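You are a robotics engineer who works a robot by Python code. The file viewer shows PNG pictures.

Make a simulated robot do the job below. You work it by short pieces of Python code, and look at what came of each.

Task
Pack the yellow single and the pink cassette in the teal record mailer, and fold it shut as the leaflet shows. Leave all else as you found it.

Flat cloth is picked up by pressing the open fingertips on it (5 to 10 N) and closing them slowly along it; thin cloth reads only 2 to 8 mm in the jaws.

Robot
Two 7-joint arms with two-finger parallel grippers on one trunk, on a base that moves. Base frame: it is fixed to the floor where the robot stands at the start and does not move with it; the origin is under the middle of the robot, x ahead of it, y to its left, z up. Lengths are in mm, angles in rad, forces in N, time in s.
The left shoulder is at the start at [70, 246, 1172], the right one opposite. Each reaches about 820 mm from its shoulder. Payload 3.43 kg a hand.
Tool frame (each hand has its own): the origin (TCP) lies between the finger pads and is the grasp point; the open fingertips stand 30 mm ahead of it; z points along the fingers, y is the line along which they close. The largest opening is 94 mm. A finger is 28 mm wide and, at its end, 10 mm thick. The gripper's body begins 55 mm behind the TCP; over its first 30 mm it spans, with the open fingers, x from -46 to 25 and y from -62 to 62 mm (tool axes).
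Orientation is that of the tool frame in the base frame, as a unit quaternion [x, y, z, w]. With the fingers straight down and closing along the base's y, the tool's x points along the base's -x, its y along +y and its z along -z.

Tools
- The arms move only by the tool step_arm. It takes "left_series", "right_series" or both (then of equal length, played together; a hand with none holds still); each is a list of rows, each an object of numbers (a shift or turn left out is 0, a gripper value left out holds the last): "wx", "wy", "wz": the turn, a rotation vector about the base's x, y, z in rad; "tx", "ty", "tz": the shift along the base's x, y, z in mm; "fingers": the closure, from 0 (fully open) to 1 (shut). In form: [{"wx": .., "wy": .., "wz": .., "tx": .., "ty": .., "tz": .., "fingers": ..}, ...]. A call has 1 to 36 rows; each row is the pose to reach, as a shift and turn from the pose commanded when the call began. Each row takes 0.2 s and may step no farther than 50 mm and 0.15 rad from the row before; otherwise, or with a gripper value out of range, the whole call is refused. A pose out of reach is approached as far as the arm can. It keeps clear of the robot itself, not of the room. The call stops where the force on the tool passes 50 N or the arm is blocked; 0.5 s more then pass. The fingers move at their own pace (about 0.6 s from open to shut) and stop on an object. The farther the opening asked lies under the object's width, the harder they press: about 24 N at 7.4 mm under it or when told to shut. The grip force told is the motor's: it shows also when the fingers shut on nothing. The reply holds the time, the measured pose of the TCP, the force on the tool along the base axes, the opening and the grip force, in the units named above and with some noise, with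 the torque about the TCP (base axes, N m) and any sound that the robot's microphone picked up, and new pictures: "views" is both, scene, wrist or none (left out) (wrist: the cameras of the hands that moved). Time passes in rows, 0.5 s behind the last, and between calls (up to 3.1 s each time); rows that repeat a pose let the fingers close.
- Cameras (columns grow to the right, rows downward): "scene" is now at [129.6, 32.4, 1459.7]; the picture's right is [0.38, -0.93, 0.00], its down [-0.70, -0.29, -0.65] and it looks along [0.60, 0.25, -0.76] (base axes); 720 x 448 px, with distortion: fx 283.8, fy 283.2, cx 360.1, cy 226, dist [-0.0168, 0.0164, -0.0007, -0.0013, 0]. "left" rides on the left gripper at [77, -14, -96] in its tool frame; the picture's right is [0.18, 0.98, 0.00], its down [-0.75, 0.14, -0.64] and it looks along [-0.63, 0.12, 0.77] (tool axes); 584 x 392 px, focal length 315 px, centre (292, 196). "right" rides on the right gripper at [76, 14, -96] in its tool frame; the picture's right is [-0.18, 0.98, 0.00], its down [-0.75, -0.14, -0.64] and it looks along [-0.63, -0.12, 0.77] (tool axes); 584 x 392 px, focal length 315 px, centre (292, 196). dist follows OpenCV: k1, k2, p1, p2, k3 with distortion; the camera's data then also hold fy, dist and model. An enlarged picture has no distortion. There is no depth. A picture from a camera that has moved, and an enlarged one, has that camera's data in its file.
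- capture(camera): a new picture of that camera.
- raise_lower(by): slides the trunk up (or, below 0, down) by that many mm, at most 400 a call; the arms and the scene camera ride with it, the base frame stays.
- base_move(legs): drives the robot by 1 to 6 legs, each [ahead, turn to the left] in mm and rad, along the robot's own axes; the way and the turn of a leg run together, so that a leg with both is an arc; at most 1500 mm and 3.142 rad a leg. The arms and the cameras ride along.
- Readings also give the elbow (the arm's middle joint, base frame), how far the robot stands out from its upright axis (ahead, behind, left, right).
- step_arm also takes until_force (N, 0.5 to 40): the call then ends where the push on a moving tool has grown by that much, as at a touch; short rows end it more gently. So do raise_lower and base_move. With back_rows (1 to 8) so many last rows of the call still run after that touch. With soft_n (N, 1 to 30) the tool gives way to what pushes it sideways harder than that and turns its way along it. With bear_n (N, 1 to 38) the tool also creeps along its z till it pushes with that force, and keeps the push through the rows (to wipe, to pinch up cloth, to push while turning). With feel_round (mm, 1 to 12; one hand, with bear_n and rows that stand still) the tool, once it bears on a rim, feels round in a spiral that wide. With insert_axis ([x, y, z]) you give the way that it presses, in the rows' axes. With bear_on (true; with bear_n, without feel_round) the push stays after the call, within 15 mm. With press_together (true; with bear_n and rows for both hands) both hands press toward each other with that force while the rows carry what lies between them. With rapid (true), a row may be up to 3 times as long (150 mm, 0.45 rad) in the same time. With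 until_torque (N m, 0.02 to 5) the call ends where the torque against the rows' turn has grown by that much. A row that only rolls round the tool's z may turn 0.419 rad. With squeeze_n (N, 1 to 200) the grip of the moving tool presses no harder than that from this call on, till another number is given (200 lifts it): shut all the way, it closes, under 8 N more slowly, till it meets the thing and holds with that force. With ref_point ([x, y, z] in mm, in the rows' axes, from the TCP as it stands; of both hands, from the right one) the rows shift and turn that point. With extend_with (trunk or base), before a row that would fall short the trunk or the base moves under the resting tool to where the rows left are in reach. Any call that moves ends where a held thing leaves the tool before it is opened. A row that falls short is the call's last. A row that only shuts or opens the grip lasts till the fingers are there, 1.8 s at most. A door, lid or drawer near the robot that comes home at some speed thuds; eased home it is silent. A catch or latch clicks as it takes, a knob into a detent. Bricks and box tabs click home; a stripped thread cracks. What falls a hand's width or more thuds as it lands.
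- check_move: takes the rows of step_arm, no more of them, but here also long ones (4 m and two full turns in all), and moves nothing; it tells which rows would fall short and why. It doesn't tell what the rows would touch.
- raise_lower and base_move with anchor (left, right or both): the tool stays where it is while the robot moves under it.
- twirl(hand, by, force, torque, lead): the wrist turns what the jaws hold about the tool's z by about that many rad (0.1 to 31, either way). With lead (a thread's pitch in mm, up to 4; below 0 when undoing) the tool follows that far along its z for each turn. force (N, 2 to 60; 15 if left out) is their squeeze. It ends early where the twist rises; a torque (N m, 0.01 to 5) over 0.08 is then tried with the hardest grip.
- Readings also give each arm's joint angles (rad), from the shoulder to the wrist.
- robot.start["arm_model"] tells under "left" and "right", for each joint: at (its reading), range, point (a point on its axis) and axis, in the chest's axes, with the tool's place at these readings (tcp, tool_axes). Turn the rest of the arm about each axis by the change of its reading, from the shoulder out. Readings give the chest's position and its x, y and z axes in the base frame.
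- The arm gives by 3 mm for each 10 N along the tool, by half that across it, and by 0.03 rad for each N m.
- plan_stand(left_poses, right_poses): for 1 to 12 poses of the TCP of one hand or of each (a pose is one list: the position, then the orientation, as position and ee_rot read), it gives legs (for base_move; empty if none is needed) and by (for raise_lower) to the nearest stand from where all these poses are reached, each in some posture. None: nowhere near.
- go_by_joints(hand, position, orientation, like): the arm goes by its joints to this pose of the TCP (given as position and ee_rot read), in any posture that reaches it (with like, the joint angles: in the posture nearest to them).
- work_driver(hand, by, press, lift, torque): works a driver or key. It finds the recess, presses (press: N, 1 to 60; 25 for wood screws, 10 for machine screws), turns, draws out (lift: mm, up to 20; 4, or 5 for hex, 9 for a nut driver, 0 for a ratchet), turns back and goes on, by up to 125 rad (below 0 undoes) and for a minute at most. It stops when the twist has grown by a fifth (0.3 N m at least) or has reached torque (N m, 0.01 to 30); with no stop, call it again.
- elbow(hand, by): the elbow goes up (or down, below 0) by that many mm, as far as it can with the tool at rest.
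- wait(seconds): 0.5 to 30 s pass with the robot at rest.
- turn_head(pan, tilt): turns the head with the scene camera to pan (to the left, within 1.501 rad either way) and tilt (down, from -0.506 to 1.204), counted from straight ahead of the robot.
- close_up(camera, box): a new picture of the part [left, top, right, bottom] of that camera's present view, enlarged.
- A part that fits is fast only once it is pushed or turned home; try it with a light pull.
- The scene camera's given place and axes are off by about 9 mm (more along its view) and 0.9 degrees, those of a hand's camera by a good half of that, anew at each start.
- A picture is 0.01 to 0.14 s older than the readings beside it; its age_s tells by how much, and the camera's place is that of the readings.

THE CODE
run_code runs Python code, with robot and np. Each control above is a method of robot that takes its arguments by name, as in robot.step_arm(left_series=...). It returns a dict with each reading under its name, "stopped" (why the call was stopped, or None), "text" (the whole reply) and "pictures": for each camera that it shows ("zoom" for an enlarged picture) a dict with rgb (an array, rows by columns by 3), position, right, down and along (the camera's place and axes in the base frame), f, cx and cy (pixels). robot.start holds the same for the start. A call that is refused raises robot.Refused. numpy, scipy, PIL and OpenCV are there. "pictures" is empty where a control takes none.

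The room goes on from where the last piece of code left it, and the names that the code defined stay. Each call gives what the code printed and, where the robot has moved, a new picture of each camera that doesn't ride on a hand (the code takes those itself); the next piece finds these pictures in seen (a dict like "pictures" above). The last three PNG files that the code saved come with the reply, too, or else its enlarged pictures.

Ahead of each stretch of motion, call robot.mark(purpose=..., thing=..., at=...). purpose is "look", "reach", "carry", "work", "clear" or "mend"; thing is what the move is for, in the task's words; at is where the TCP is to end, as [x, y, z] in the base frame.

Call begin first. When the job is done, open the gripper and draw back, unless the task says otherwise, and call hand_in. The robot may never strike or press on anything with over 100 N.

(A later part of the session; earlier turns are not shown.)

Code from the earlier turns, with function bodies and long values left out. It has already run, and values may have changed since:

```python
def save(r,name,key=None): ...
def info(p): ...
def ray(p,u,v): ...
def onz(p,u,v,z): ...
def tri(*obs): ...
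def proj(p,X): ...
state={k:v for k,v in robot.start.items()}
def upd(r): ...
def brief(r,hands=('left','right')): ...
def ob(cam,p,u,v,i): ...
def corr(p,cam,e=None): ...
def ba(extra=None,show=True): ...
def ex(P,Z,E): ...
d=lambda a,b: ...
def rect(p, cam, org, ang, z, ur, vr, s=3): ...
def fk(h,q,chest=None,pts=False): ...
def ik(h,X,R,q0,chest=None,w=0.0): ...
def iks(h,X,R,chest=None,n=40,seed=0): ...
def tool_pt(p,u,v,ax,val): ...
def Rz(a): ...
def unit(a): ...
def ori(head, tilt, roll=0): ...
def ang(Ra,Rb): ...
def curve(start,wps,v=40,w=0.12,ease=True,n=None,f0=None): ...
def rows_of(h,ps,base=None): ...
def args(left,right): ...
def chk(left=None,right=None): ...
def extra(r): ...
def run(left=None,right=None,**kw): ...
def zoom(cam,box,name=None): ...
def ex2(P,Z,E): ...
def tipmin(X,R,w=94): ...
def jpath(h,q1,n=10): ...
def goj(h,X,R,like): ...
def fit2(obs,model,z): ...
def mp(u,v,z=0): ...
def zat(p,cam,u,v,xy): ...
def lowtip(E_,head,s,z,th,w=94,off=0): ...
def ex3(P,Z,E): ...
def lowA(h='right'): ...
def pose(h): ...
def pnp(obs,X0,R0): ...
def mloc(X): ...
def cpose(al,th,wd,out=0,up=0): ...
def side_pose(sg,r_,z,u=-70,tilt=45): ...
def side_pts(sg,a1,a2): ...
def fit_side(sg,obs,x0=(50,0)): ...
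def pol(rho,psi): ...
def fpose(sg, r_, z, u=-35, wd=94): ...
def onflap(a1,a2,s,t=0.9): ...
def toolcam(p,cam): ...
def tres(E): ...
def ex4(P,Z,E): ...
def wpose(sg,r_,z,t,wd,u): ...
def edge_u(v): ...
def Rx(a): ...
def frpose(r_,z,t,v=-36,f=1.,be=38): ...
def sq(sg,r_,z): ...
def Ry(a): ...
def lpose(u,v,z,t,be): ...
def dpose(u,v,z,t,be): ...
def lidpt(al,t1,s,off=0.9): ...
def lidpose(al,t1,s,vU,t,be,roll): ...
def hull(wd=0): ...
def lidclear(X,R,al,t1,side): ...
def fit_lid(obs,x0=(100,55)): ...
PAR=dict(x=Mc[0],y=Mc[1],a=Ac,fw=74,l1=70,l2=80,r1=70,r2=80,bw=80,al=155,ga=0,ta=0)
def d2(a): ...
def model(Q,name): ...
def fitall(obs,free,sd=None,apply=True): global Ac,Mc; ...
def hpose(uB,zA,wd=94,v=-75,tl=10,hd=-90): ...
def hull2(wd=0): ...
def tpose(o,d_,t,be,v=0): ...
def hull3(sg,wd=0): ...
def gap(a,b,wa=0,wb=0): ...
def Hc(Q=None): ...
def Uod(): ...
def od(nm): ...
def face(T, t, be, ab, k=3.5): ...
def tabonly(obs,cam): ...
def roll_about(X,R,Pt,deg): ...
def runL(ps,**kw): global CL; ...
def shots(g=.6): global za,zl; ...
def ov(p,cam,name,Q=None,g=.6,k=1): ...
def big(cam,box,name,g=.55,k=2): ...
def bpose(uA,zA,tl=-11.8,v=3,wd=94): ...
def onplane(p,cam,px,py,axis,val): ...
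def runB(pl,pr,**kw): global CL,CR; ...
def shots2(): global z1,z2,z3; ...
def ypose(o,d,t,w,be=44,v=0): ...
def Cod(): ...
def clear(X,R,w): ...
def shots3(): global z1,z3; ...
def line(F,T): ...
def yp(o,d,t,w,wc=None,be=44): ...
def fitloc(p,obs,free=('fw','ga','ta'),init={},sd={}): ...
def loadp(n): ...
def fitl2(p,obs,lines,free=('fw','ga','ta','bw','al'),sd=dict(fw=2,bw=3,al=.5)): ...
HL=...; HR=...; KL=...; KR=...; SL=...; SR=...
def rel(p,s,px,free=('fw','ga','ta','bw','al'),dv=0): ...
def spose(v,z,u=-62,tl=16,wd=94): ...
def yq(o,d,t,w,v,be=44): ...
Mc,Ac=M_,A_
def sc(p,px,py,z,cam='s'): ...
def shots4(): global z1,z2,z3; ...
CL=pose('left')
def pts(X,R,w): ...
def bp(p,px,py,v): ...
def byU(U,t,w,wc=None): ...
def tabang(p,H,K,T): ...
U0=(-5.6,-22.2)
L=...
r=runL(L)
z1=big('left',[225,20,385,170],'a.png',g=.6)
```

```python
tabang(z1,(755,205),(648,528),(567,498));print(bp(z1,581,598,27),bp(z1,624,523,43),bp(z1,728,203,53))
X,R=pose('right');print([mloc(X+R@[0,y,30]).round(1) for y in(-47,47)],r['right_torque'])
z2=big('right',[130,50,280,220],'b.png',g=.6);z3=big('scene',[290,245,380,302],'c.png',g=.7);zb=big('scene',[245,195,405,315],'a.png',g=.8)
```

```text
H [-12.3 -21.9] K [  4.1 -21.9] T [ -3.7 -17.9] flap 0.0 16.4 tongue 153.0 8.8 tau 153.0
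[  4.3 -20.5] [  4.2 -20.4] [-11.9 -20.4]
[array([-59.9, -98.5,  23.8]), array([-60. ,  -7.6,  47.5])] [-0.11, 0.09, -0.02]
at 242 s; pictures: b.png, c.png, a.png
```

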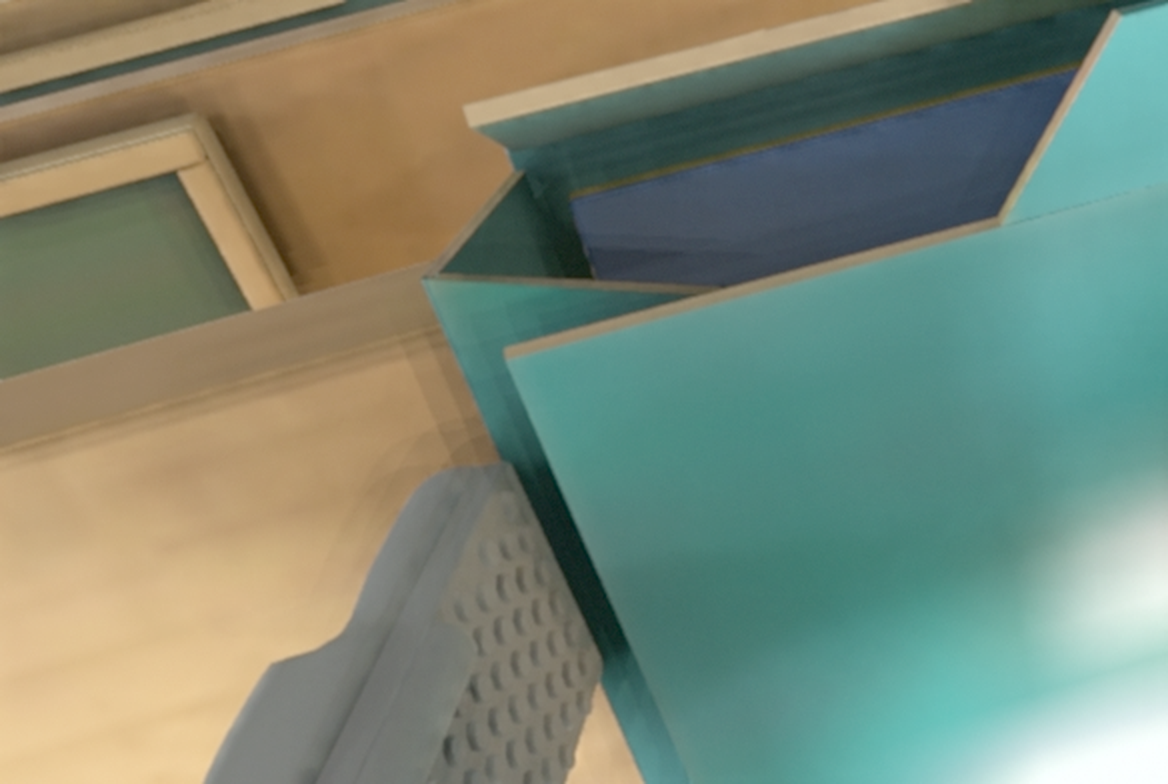

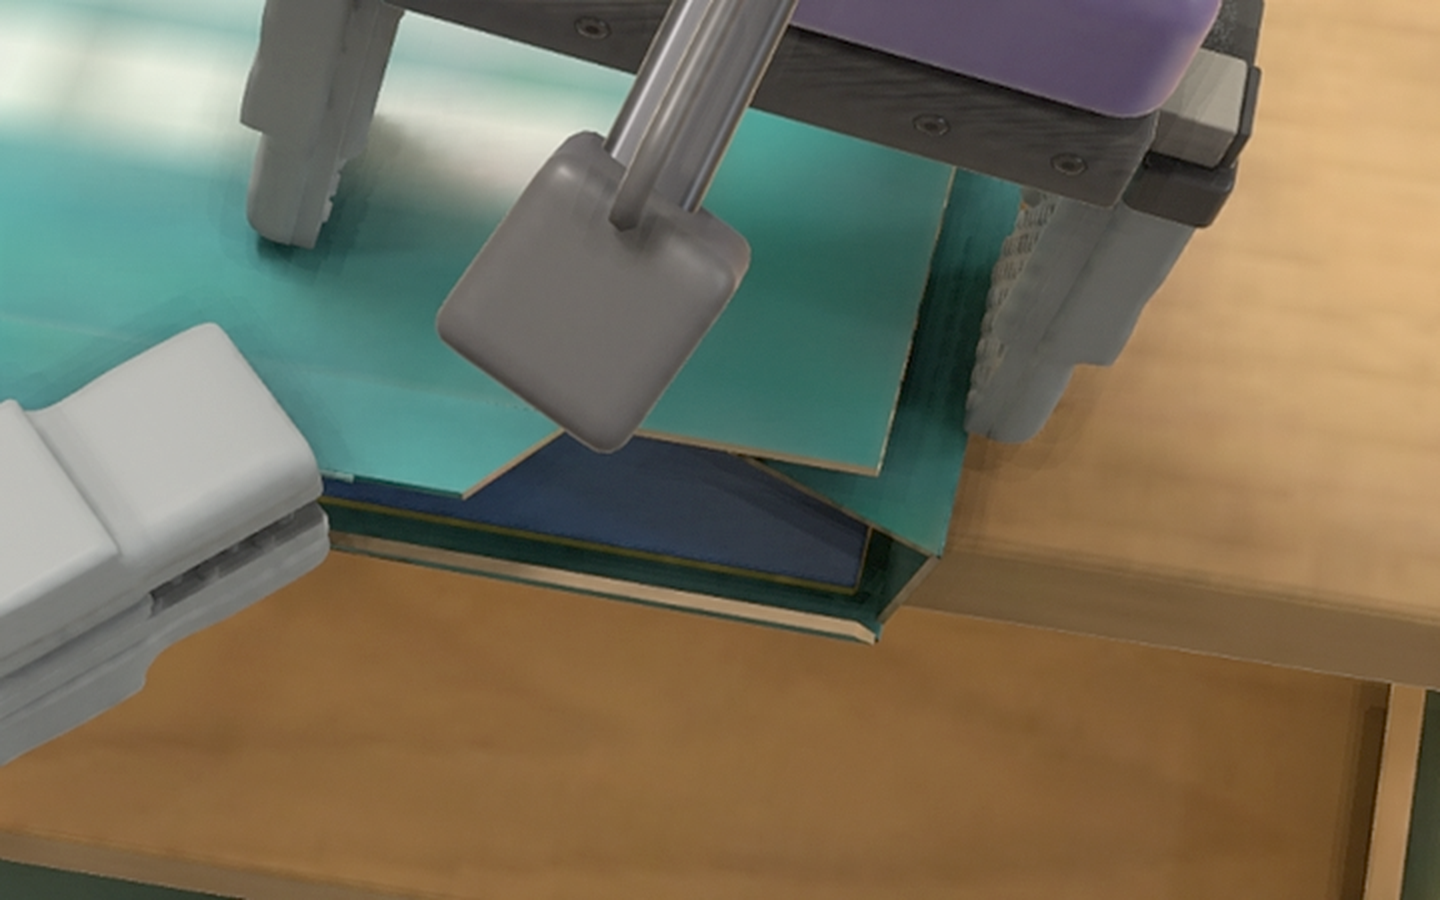

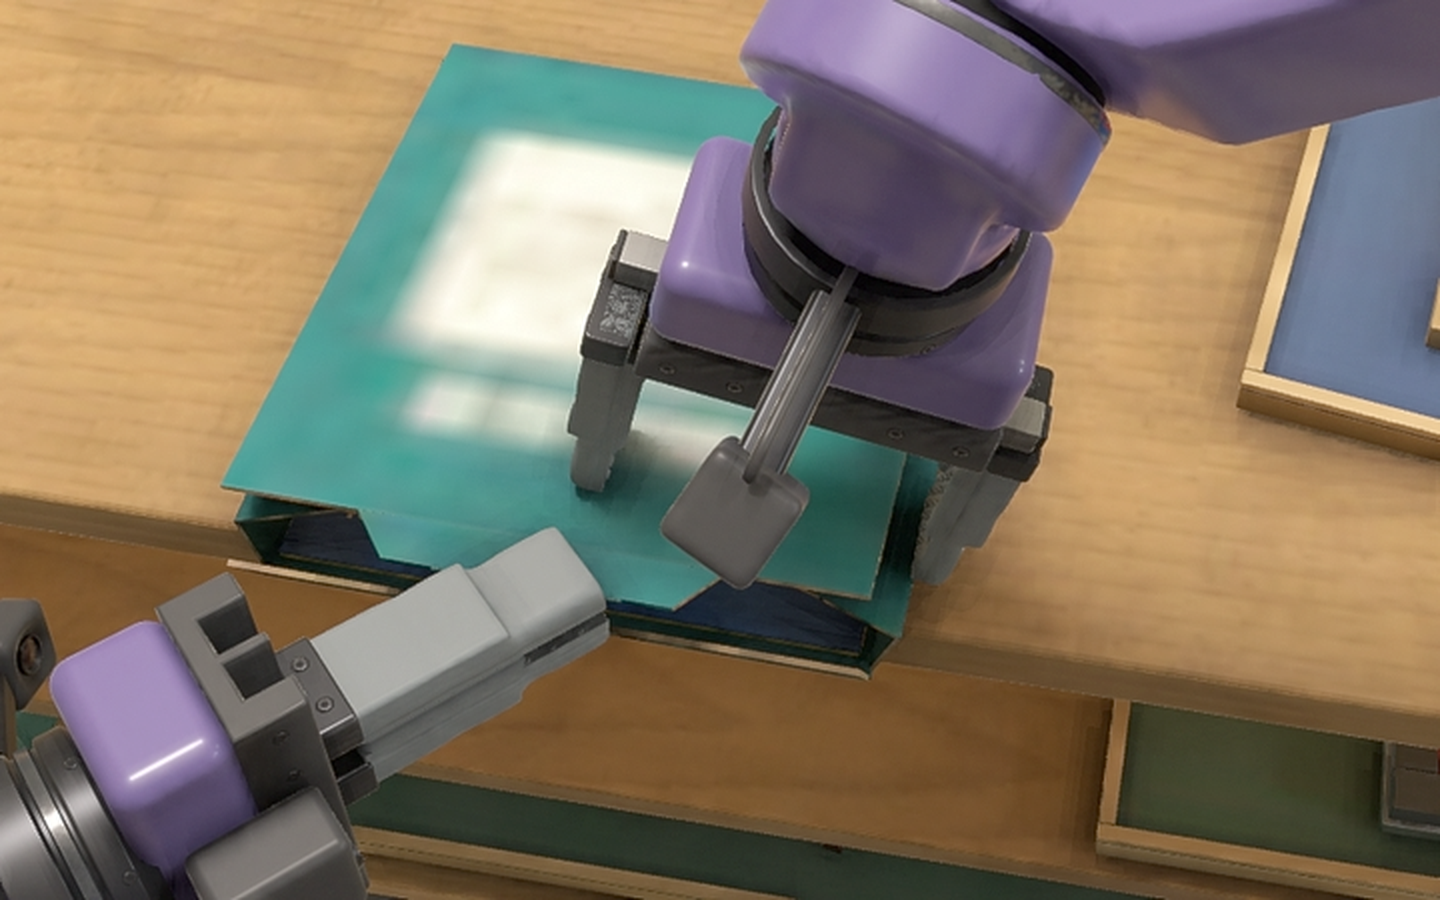

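```python
import inspect
print(PAR)
ps=robot.capture(camera='scene'); save(ps,'a.png')
pl=robot.capture(camera='left'); save(pl,'b.png')
pr=robot.capture(camera='right'); save(pr,'c.png')
```

```text
{'x': np.float64(544.7832266575235), 'y': np.float64(154.7541048186672), 'a': np.float64(-3.401446406372745), 'fw': np.float64(78.98128133194767), 'l1': np.float64(83.38435712792796), 'l2': 110, 'r1': np.float64(80.69906634046403), 'r2': 110, 'bw': np.float64(91.19275469656282), 'al': np.float64(172.81160607007354), 'ga': np.float64(65.44387582673035), 'ta': np.float64(9.178610478071475)}
at 242 s; pictures: a.png, b.png, c.png
```

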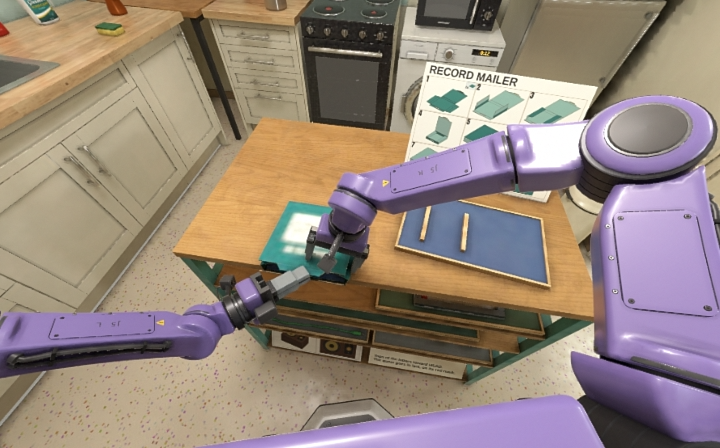

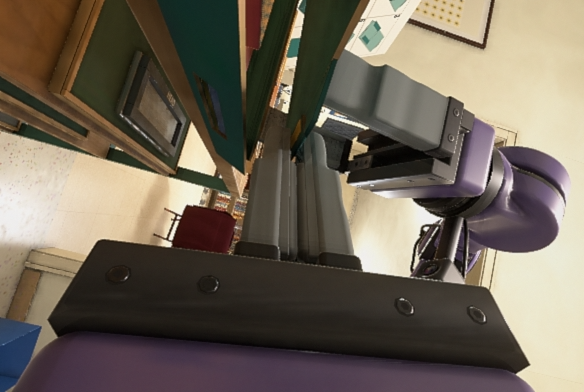

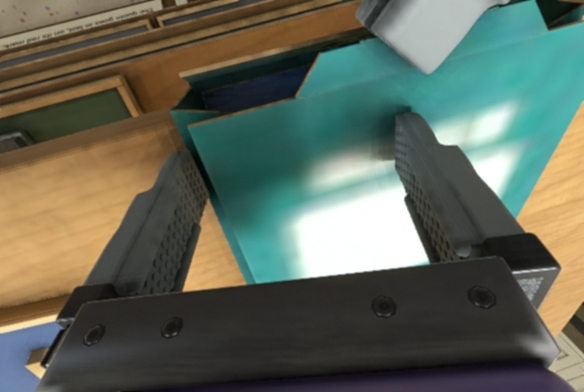

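```python
print(SL,SR,KL,KR,HL,HR)
p1=big('scene',[245,195,385,295],'a.png')
p2=big('left',[150,0,420,200],'b.png')
p3=big('right',[150,0,584,290],'c.png')
```

```text
('F', 5, 28.5, 0.9) ('F', 5, -28.5, 0.9) ('D', 210.3, 43, 0.9) ('D', 210.3, -43, 0.9) ('D', 196.31, 53, 0.9) ('D', 196.31, -53, 0.9)
at 242 s; pictures: a.png, b.png, c.png
```

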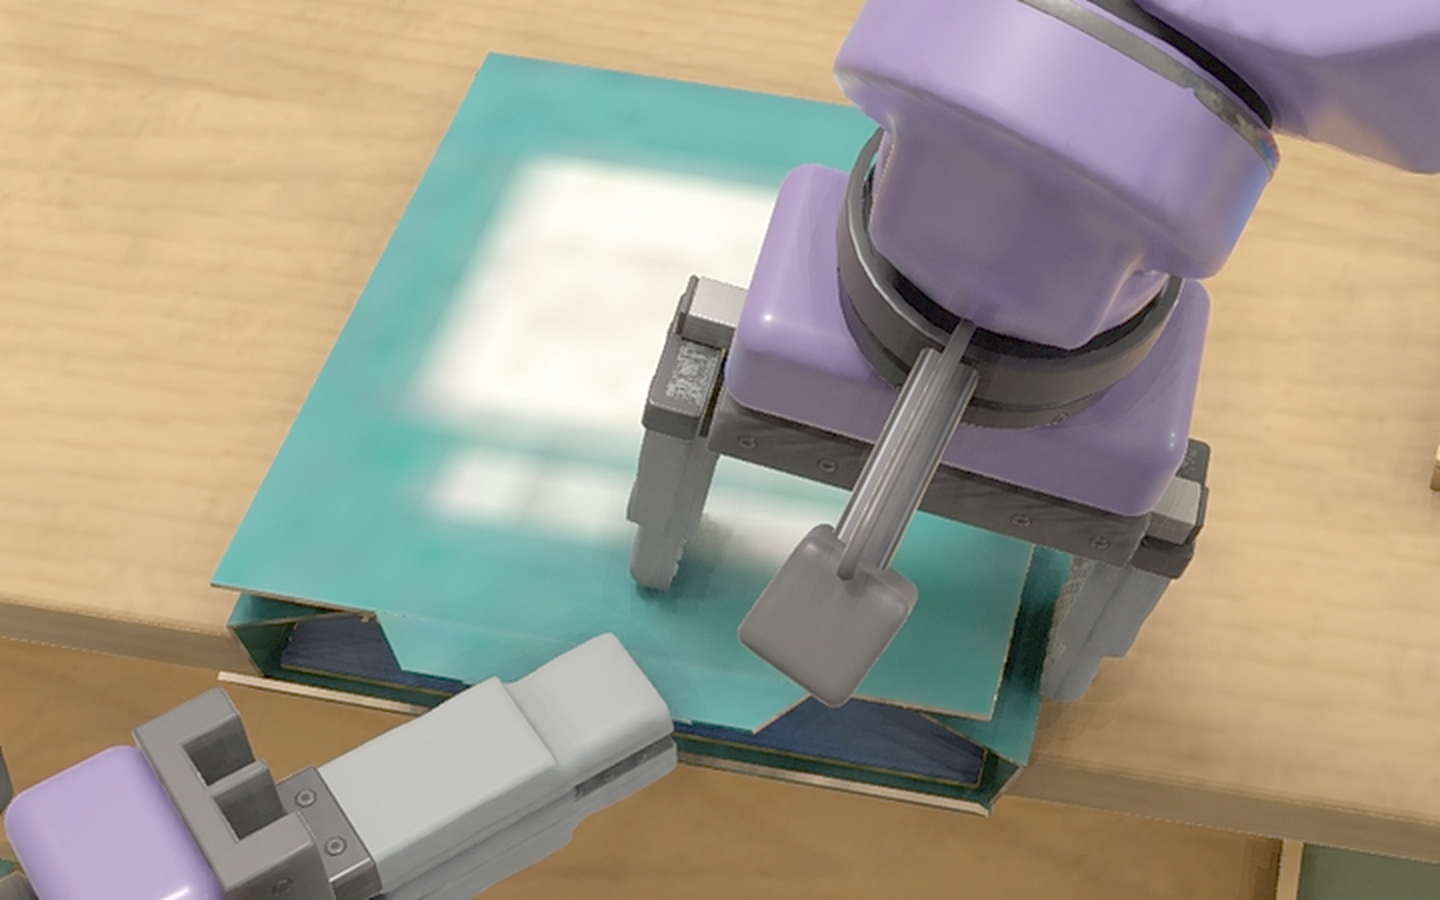

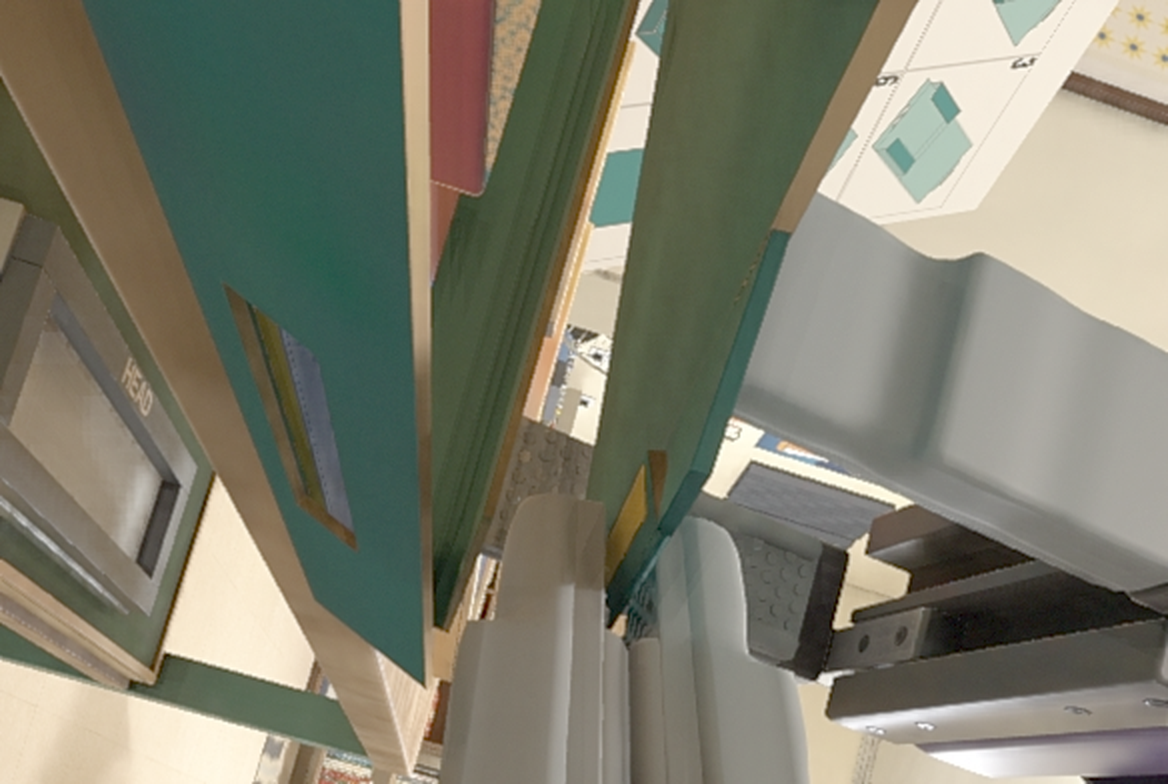

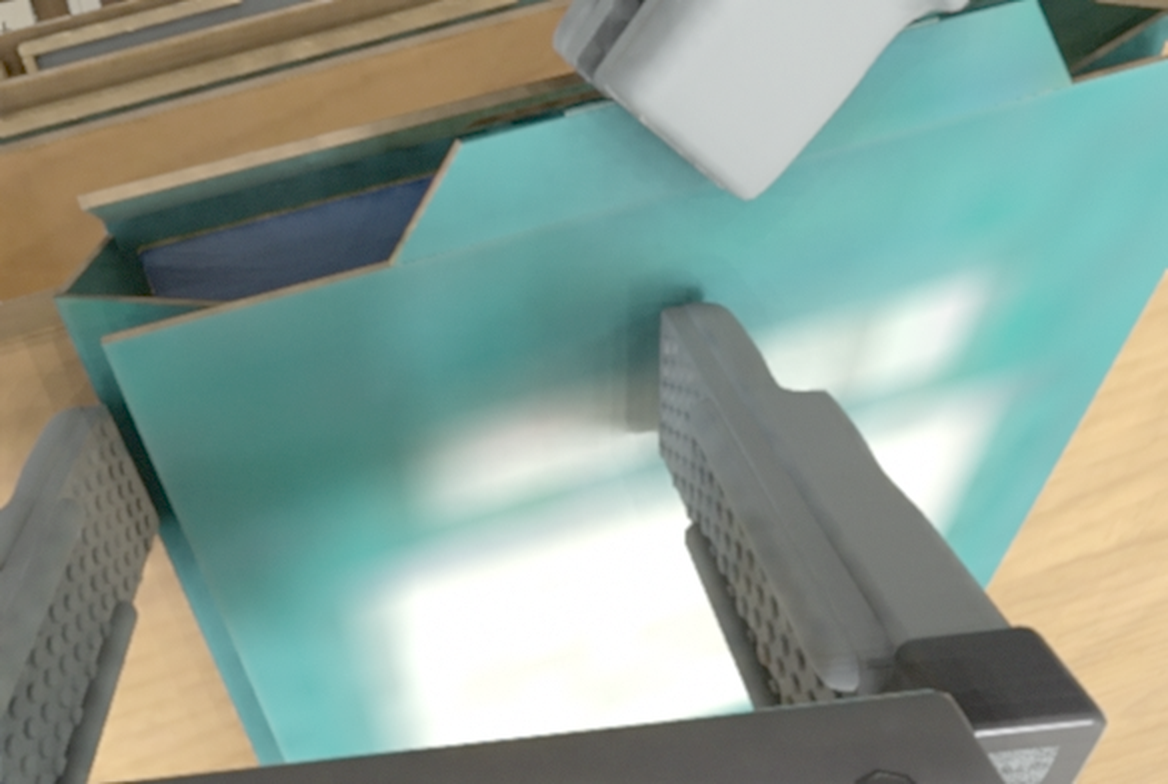

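```python
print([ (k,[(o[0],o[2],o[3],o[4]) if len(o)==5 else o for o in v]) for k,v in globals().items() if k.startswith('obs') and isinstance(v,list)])
for nm,(x,y,z) in dict(lidBL=(489,53,28.3),lidFL=(211,582,52),lidFR=(992,715,52),fwL=(219,677,22.5),fwR=(988,808,22.5),swL=(229,627,24.5),swR=(1029,765,24.5)).items():
    print(nm,sc(p1,x,y,z))
for nm,(x,y,z) in dict(lidFR=(103,344,52),fwR=(80,203,22.5),swR=(57,297,24.5),HR=(392,264,52),KR=(457,141,52),HL=(1072,82,52)).items():
    print(nm,sc(p3,x,y,z,'r'))
print(Cod())
print(state['right_wrist_force'],state['left_wrist_force'])
```

```text
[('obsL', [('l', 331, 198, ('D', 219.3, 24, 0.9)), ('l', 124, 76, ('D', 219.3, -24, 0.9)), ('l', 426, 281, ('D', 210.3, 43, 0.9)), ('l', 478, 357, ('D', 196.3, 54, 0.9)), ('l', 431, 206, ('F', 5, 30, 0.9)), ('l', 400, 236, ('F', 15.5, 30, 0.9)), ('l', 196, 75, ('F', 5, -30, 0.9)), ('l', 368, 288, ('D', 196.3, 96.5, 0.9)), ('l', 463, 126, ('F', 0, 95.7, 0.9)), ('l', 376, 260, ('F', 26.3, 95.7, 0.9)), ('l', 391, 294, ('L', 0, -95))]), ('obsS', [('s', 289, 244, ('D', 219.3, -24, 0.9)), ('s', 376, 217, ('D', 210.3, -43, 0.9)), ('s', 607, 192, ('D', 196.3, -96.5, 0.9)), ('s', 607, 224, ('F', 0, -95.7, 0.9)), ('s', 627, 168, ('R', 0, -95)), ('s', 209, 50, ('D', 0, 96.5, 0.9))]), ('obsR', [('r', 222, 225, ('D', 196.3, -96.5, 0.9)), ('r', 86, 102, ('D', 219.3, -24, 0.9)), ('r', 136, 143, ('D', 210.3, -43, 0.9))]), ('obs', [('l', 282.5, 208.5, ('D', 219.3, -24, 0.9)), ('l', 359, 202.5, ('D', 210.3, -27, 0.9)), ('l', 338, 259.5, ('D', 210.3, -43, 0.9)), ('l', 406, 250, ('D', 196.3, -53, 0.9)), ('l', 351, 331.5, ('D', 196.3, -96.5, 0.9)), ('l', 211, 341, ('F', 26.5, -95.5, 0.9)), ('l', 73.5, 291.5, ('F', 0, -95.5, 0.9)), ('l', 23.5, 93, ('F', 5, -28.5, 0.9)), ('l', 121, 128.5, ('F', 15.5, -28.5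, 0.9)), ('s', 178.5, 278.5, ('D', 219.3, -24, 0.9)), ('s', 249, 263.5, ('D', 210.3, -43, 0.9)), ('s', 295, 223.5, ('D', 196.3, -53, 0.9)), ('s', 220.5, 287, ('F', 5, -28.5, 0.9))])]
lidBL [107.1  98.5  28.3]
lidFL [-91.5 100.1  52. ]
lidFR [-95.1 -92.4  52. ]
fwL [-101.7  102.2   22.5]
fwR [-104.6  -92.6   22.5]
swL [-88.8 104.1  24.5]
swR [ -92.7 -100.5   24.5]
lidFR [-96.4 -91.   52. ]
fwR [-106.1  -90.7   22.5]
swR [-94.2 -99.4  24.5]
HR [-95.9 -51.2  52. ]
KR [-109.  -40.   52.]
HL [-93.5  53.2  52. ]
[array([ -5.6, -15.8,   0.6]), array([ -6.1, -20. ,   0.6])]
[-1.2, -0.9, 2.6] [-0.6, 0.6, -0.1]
at 242 s; pictures: none, as the robot has not moved
```

```python
obs=[('s',p1,489/2,53/2,('D',0,96.5,.9)),('s',p1,211/2,581/2,('D',196.3,96.5,.9)),('s',p1,992/2,714/2,('D',196.3,-96.5,.9)),
('s',p1,219/2,676/2,('F',26.3,95.7,0)),('s',p1,989/2,808/2,('F',26.3,-95.7,0)),('s',p1,228/2,627/2,('L',0,-95)),('s',p1,1029/2,765/2,('R',0,-95)),
('s',p1,754/2,731/2,('D',210.3,-43,.9)),('s',p1,402/2,668/2,('D',210.3,43,.9)),
('r',p3,103/2,343/2,('D',196.3,-96.5,.9)),('r',p3,80/2,203/2,('F',26.3,-95.7,0)),('r',p3,57/2,297/2,('R',0,-95)),('r',p3,394/2,266/2,HR),('r',p3,459/2,142/2,KR),('r',p3,1072/2,83/2,HL),
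('l',p2,222/2,282/2,SL),('l',p2,296/2,500/2,SR),('l',p2,313/2,352/2,('F',15.5,28.5,.9)),('l',p2,356/2,549/2,('F',15.5,-28.5,.9)),('l',p2,424/2,683/2,('F',26.3,-95.7,.9)),('l',p2,313/2,597/2,('F',0,-95.7,.9)),('l',p2,790/2,232/2,HL),('l',p2,711/2,474/2,KL)]
fitall(obs,['x','y','a','fw','bw','al','ga','l1','r1'],apply=False)
```

```text
{'x': 549.1, 'y': 157.4, 'a': -4.5, 'fw': 65.7, 'bw': 84.3, 'al': 174.1, 'ga': 5.9, 'l1': 82.5, 'r1': 70.4} res mm [ 0.6  1.5  0.6  0.5 -0.3  0.6  1.6 -0.2 -2.3 -0.2 -0.   0.3 -0.4  1.   0.2 -0.   0.5  0.5  0.3  1.1  0.4  1.1 -0.   0.6  1.7  0.4  0.7  0.8 -0.1
  1.1 -1.2 -0.3 -1.1 -0.6 -0.9  0.3 -0.9 -0.4 -0.8  0.5 -0.7 -0.1 -0.6  1.5 -0.4  0.6]
at 242 s; pictures: none, as the robot has not moved
```

```python
fitall(obs,['x','y','a','fw','bw','al','ga','l1','r1'],apply=True)
print(Mc,Ac,Cod())
X,R=pose('right');print([mloc(X+R@[0,y,30]).round(1) for y in(-47,47)], (Rz(-Ac)@R).round(2))
print('lid at u=-19',mloc(model(PAR,('D',118,-72,.9))).round(1),'edge',mloc(model(PAR,('D',196.3,-72,.9))).round(1),'walltop',mloc(model(PAR,('F',26.3,-72,.9))).round(1),'table edge',edge_u(-72),edge_u(72))
def apose(A,hd,tl,wd=94):
    # by the low finger's pad tip centre A (mailer frame); hd 0: jaws along v, -90: jaws along u
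    Rm=Rz(hd)@Rx(tl)@ori(0,0,0);return mp(*(np.array(A,float)-Rm@[0,-wd/2,30])),Rz(Ac)@Rm,1-wd/94
a=apose([-98,-72,15],-90,18.5,83);b=hpose(-19.3,15,83,-72,18.5);print(a[0],b[0],ang(a[1],b[1]))
CR=pose('right')
wps=[apose([-64,-107,31],-3,16.5),apose([-108,-117,30],-45,17),apose([-122,-84,24],-82,18.5),apose([-115,-72,17],-90,18.5)]
ps=curve(CR,wps,v=18,w=.13)
print(len(ps))
for p in ps: print([mloc(p[0]+p[1]@[0,y,30]).round(0) for y in(-47,47)],gap(pose('left'),p,4,94))
chk(right=ps)
```

```text
{'x': 549.1, 'y': 157.4, 'a': -4.5, 'fw': 65.7, 'bw': 84.3, 'al': 174.1, 'ga': 5.9, 'l1': 82.5, 'r1': 70.4} res mm [ 0.6  1.5  0.6  0.5 -0.3  0.6  1.6 -0.2 -2.3 -0.2 -0.   0.3 -0.4  1.   0.2 -0.   0.5  0.5  0.3  1.1  0.4  1.1 -0.   0.6  1.7  0.4  0.7  0.8 -0.1
  1.1 -1.2 -0.3 -1.1 -0.6 -0.9  0.3 -0.9 -0.4 -0.8  0.5 -0.7 -0.1 -0.6  1.5 -0.4  0.6]
[549.14 157.38 881.5 ] -4.534306426969069 [array([ -1.4, -15.8,  -4.2]), array([ -2. , -20. ,  -4.2])]
[array([ -62.1, -102.7,   23.8]), array([-64. , -11.7,  47.5])] [[-1.   -0.02 -0.  ]
 [-0.02  0.97  0.25]
 [-0.    0.25 -0.97]]
lid at u=-19 [-18.  -72.   40.3] edge [-95.9 -72.   48.3] walltop [-108.1  -72.    22.7] table edge -80.23928869236364 -82.65851544504163
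[475.5   91.   938.12] [553.95  84.77 911.78] 7.204533087762038e-17
15
[array([ -63., -105.,   29.]), array([-61., -15.,  54.])] 17
[array([ -66., -109.,   31.]), array([-57., -20.,  58.])] 23
[array([ -73., -113.,   31.]), array([-52., -26.,  58.])] 29
[array([ -81., -117.,   31.]), array([-50., -32.,  58.])] 35
[array([ -89., -119.,   31.]), array([-49., -39.,  58.])] 40
[array([ -98., -120.,   30.]), array([-48., -45.,  58.])] 45
[array([-105., -119.,   30.]), array([-46., -50.,  58.])] 51
[array([-110., -116.,   30.]), array([-43., -55.,  57.])] 57
[array([-113., -111.,   29.]), array([-40., -59.,  57.])] 59
[array([-116., -106.,   28.]), array([-38., -63.,  57.])] 57
[array([-119.,  -99.,   27.]), array([-36., -66.,  56.])] 56
[array([-121.,  -91.,   26.]), array([-35., -69.,  55.])] 51
[array([-122.,  -84.,   24.]), array([-34., -72.,  54.])] 43
[array([-118.,  -76.,   20.]), array([-29., -72.,  49.])] 36
[array([-115.,  -72.,   17.]), array([-26., -72.,  47.])] 31
CHECK: every row is in reach
at 242 s; pictures: scene
```

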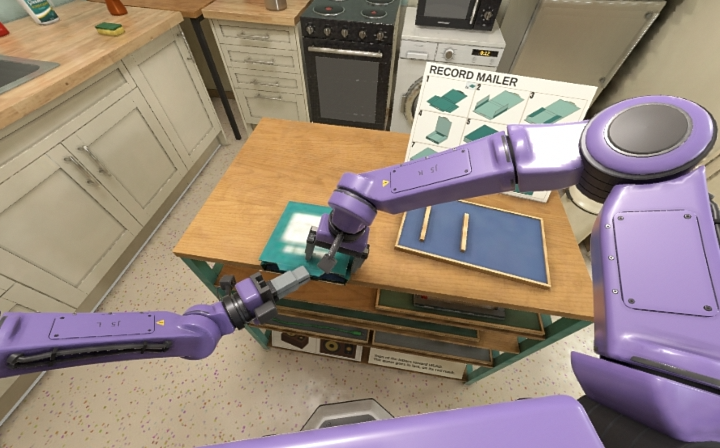

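```python
def runR(ps,**kw):
    global CR
    r=upd(robot.step_arm(right_series=rows_of('right',ps,base=CR[:2]),**kw));brief(r,['right']);extra(r)
    CR=ps[-1][:2] if not r['stopped'] else pose('right')
    X,R=pose('right');w=state['right_width'];print('front,rear',[mloc(X+R@[0,y,30]).round(1) for y in(-w/2,w/2)],'left F',r['left_wrist_force']);return r
CR=pose('right')
wps=[apose([-64,-107,31],-3,16.5),apose([-108,-117,30],-45,17),apose([-121,-84,24],-82,17),apose([-114,-72,17],-90,16.5)]
ps=curve(CR,wps,v=18,w=.13)
ps2=curve(ps[-1],[apose([-98,-72,15],-90,15)],n=5)
allp=ps+ps2+[ps2[-1]]*2
print([gap(pose('left'),p,4,94) for p in ps2])
robot.mark(purpose='work',thing='front wall of the teal record mailer',at=[float(x) for x in allp[-1][0]])
r=runR(allp)
p1=big('scene',[245,195,385,295],'a.png')
p2=big('left',[150,0,420,200],'b.png')
p3=big('right',[100,0,534,290],'c.png')
```

```text
[31, 31, 31, 31, 31]
t 246.5 stopped None
right [483.4, 90.8, 938.6] [0.729, 0.672, 0.093, 0.097] F [-1.8, 0.5, 0.2] T [0.02, 0.07, 0.0] w 93.5 g 1.0 
   q [2.103, 0.155, 0.932, 1.887, 1.358, 1.182, -0.003] elb [422.3, -185.3, 1308.6]
  >> right joints allow a turn about the tool's z of: [4.363, -2.967]
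front,rear [array([-97.8, -71.5,  15.5]), array([ -7.7, -71.8,  40.3])] left F [0.5, -0.7, -0.1]
at 247 s; pictures: scene, a.png, b.png, c.png
```

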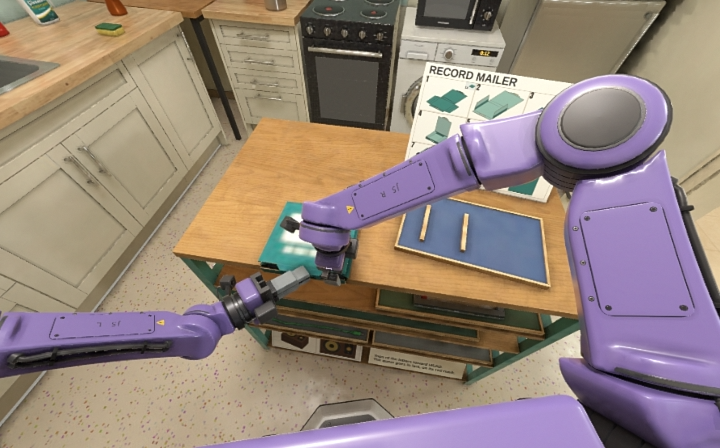

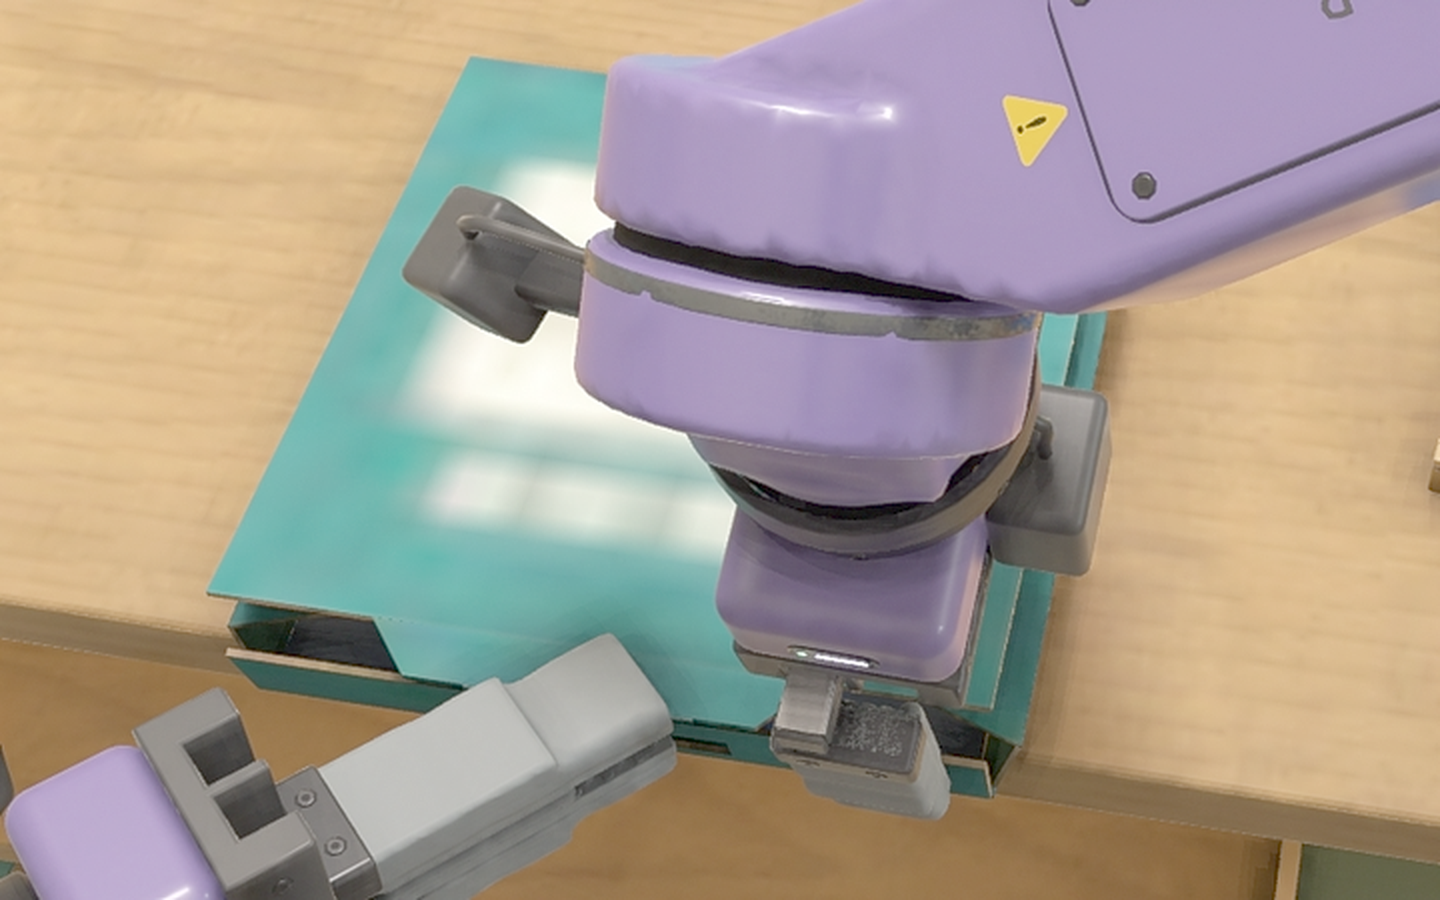

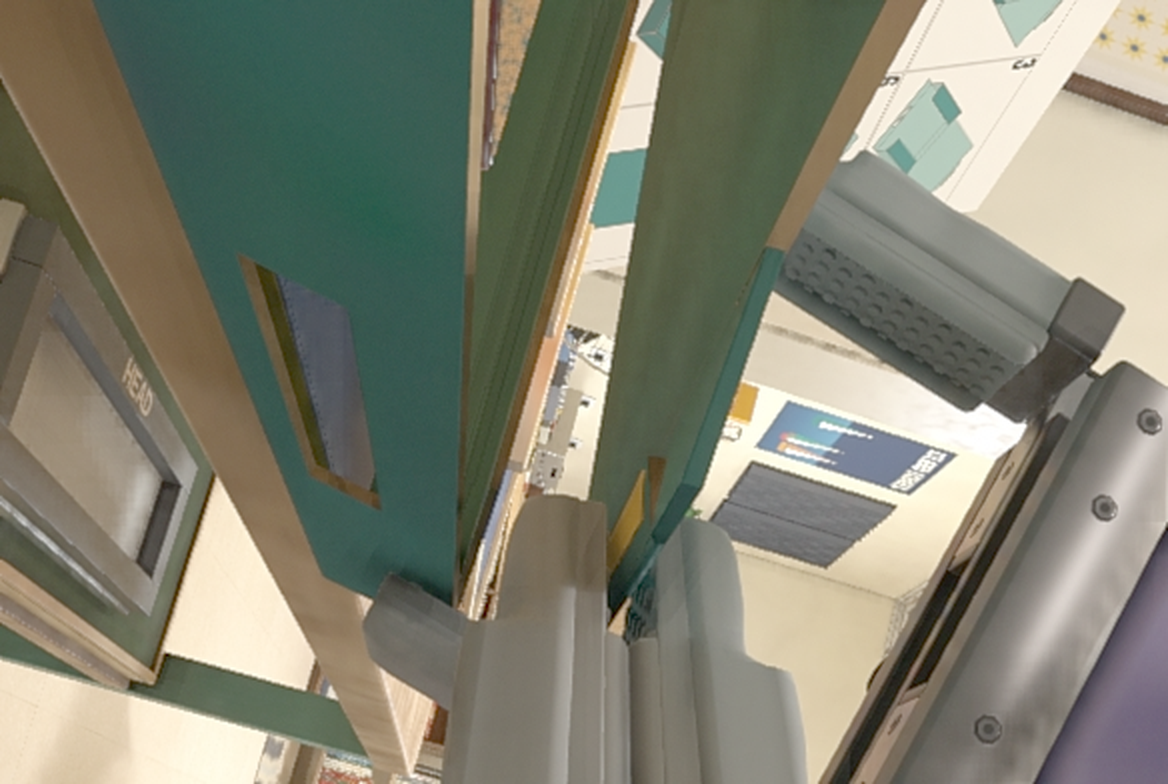

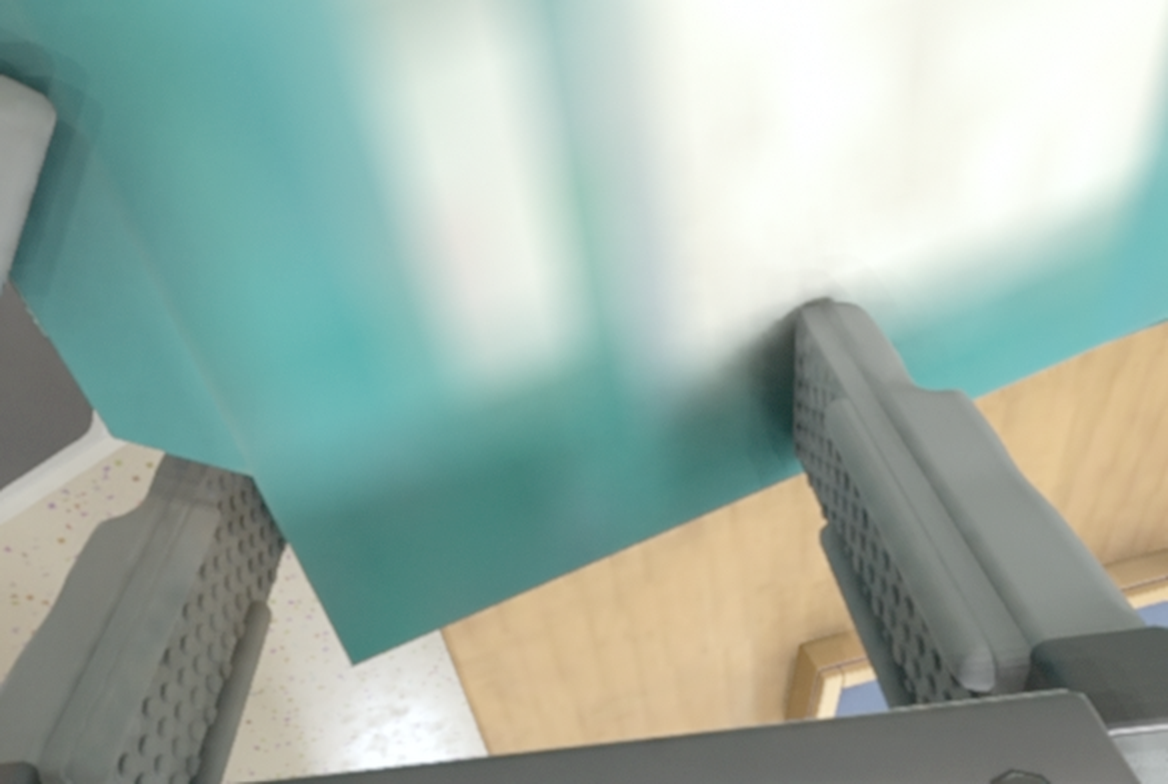

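```python
obs=[('s',p1,471/2,56/2,('D',0,96.5,.9)),('s',p1,207/2,593/2,('D',196.3,96.5,.9)),('s',p1,993/2,707/2,('D',196.3,-96.5,.9)),
('s',p1,226/2,651/2,('F',26.3,95.7,0)),('s',p1,989/2,764/2,('F',26.3,-95.7,0)),('s',p1,258/2,687/2,('F',0,95.7,.9)),('s',p1,993/2,796/2,('F',0,-95.7,.9)),('s',p1,228/2,626/2,('L',0,-95)),('s',p1,1022/2,744/2,('R',0,-95)),
('s',p1,759/2,729/2,KR),('s',p1,399/2,674/2,KL),
('r',p3,353/2,664/2,('D',196.3,-96.5,.9)),('r',p3,253/2,476/2,HR),('r',p3,112/2,437/2,KR),
('l',p2,237/2,254/2,SL),('l',p2,309/2,470/2,SR),('l',p2,347/2,305/2,('F',15.5,28.5,.9)),('l',p2,380/2,508/2,('F',15.5,-28.5,.9)),('l',p2,325/2,577/2,('F',0,-95.7,.9)),('l',p2,784/2,250/2,HL),('l',p2,700/2,486/2,KL)]
fitall(obs,['x','y','a','fw','bw','al','ga','l1','r1'],apply=True)
print(Cod());X,R=pose('right');print([mloc(X+R@[0,y,30]).round(1) for y in(-47,47)])
for nm in [('D',196.3,0,.9),('D',210.3,0,0),('F',26.3,0,.9),('D',107,-72,.9)]: print(nm,od(nm).round(1))
print(mloc(CL[0]),mloc(pose('left')[0]))
```

```text
{'x': 552.0, 'y': 160.2, 'a': -3.0, 'fw': 79.1, 'bw': 87.2, 'al': 174.3, 'ga': 7.3, 'l1': 83.8, 'r1': 74.8} res mm [-0.3  1.1  0.7 -0.8 -0.5 -0.7  1.3  0.2 -0.6 -0.2  1.2  0.2 -0.3  0.  -0.1  0.9 -0.2  0.8 -0.5 -1.   1.3 -0.3 -0.6  0.6 -1.2 -1.1 -0.7  0.2 -1.2
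 -0.5 -1.1 -0.7 -1.2 -0.  -1.  -0.8 -1.1 -1.  -0.7  0.3 -0.5 -0.3]
[array([  1.5, -16.1,  -4.5]), array([  1. , -19.9,  -4.5])]
[array([-102.7,  -71.8,   15.4]), array([-12.1, -74.5,  40.4])]
('D', 196.3, 0, 0.9) [ -0.7 -20.3]
('D', 210.3, 0, 0) [ 13.4 -19. ]
('F', 26.3, 0, 0.9) [4.4 2.6]
('D', 107, -72, 0.9) [-89.5 -11.4]
[-130.11    6.5    49.17] [-130.22    6.52   49.25]
at 247 s; pictures: none, as the robot has not moved
```

```python
def tilt_about_front(base,dtl,wd=94,shift=(0,0,0)):
    X,R=base[:2];A=X+R@[0,-wd/2,30];R2=R@Rx(dtl);return A-R2@[0,-wd/2,30]+Rz(Ac)@np.array(shift,float),R2
t1=tilt_about_front(CR,-1.7)
if (t1[0]+t1[1]@[0,47,30])[2]>(CR[0]+CR[1]@[0,47,30])[2]: SG=-1;t1=tilt_about_front(CR,1.7)
else: SG=1
print(SG,[mloc(t1[0]+t1[1]@[0,y,30]).round(1) for y in(-47,47)])
pr=curve(CR,[t1],n=2);pr=[(p[0],p[1],None) for p in pr]
pr+= [pr[-1]]*6+[(t1[0],t1[1],1-86.5/94)]*3
e1=(CL[0]+Rz(Ac)@np.array([-12,2,-1.5]),CL[1]);e2=(CL[0]+Rz(Ac)@np.array([-27,8,-6]),CL[1])
pl=[(CL[0],CL[1],None)]*2+curve(CL,[e1,e2],n=7)
print([gap(a,b,4,94) for a,b in zip(pl,pr)])
robot.mark(purpose='clear',thing='tongue of the teal record mailer',at=[float(x) for x in e2[0]])
r=runB(pl,pr)
p1=big('scene',[245,195,385,295],'a.png')
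p2=big('left',[150,0,420,200],'b.png')
p3=big('right',[100,0,534,290],'c.png')
```

```text
-1 [array([-102.7,  -72.3,   15. ]), array([-11.2, -74.8,  36.6])]
[31, 31, 31, 31, 32, 34, 37, 40, 41]
t 248.5 stopped stopped in row 8 (left hand): the held thing left the tool; the commanded pose is now the measured one
left [406.5, 177.0, 927.6] [0.677, 0.296, 0.216, 0.638] F [1.0, 0.1, -0.3] T [-0.01, -0.01, -0.01] w 3.1 g 0.0 
   q [1.679, 1.098, 0.6, 2.264, -1.843, 0.75, -2.093] elb [153.8, 538.3, 1165.6]
right [485.0, 91.5, 936.0] [0.729, 0.674, 0.081, 0.089] F [-0.6, 1.0, 0.6] T [0.0, 0.01, 0.04] w 93.0 g 0.2 
   q [2.089, 0.162, 0.937, 1.868, 1.386, 1.187, -0.045] elb [424.1, -189.7, 1302.3]
  >> left joints allow a turn about the tool's z of: [0.873, -5.236]
  >> right joints allow a turn about the tool's z of: [3.142, -2.967]
  >> stopped in row 8 (left hand): the held thing left the tool; the commanded pose is now the measured one
U [ 36.1 -27.3 -21.3] B,A [array([-102.6,  -71.6,   14.4]), array([-11.4, -74. ,  36.9])]
at 249 s; pictures: scene, a.png, b.png, c.png
```

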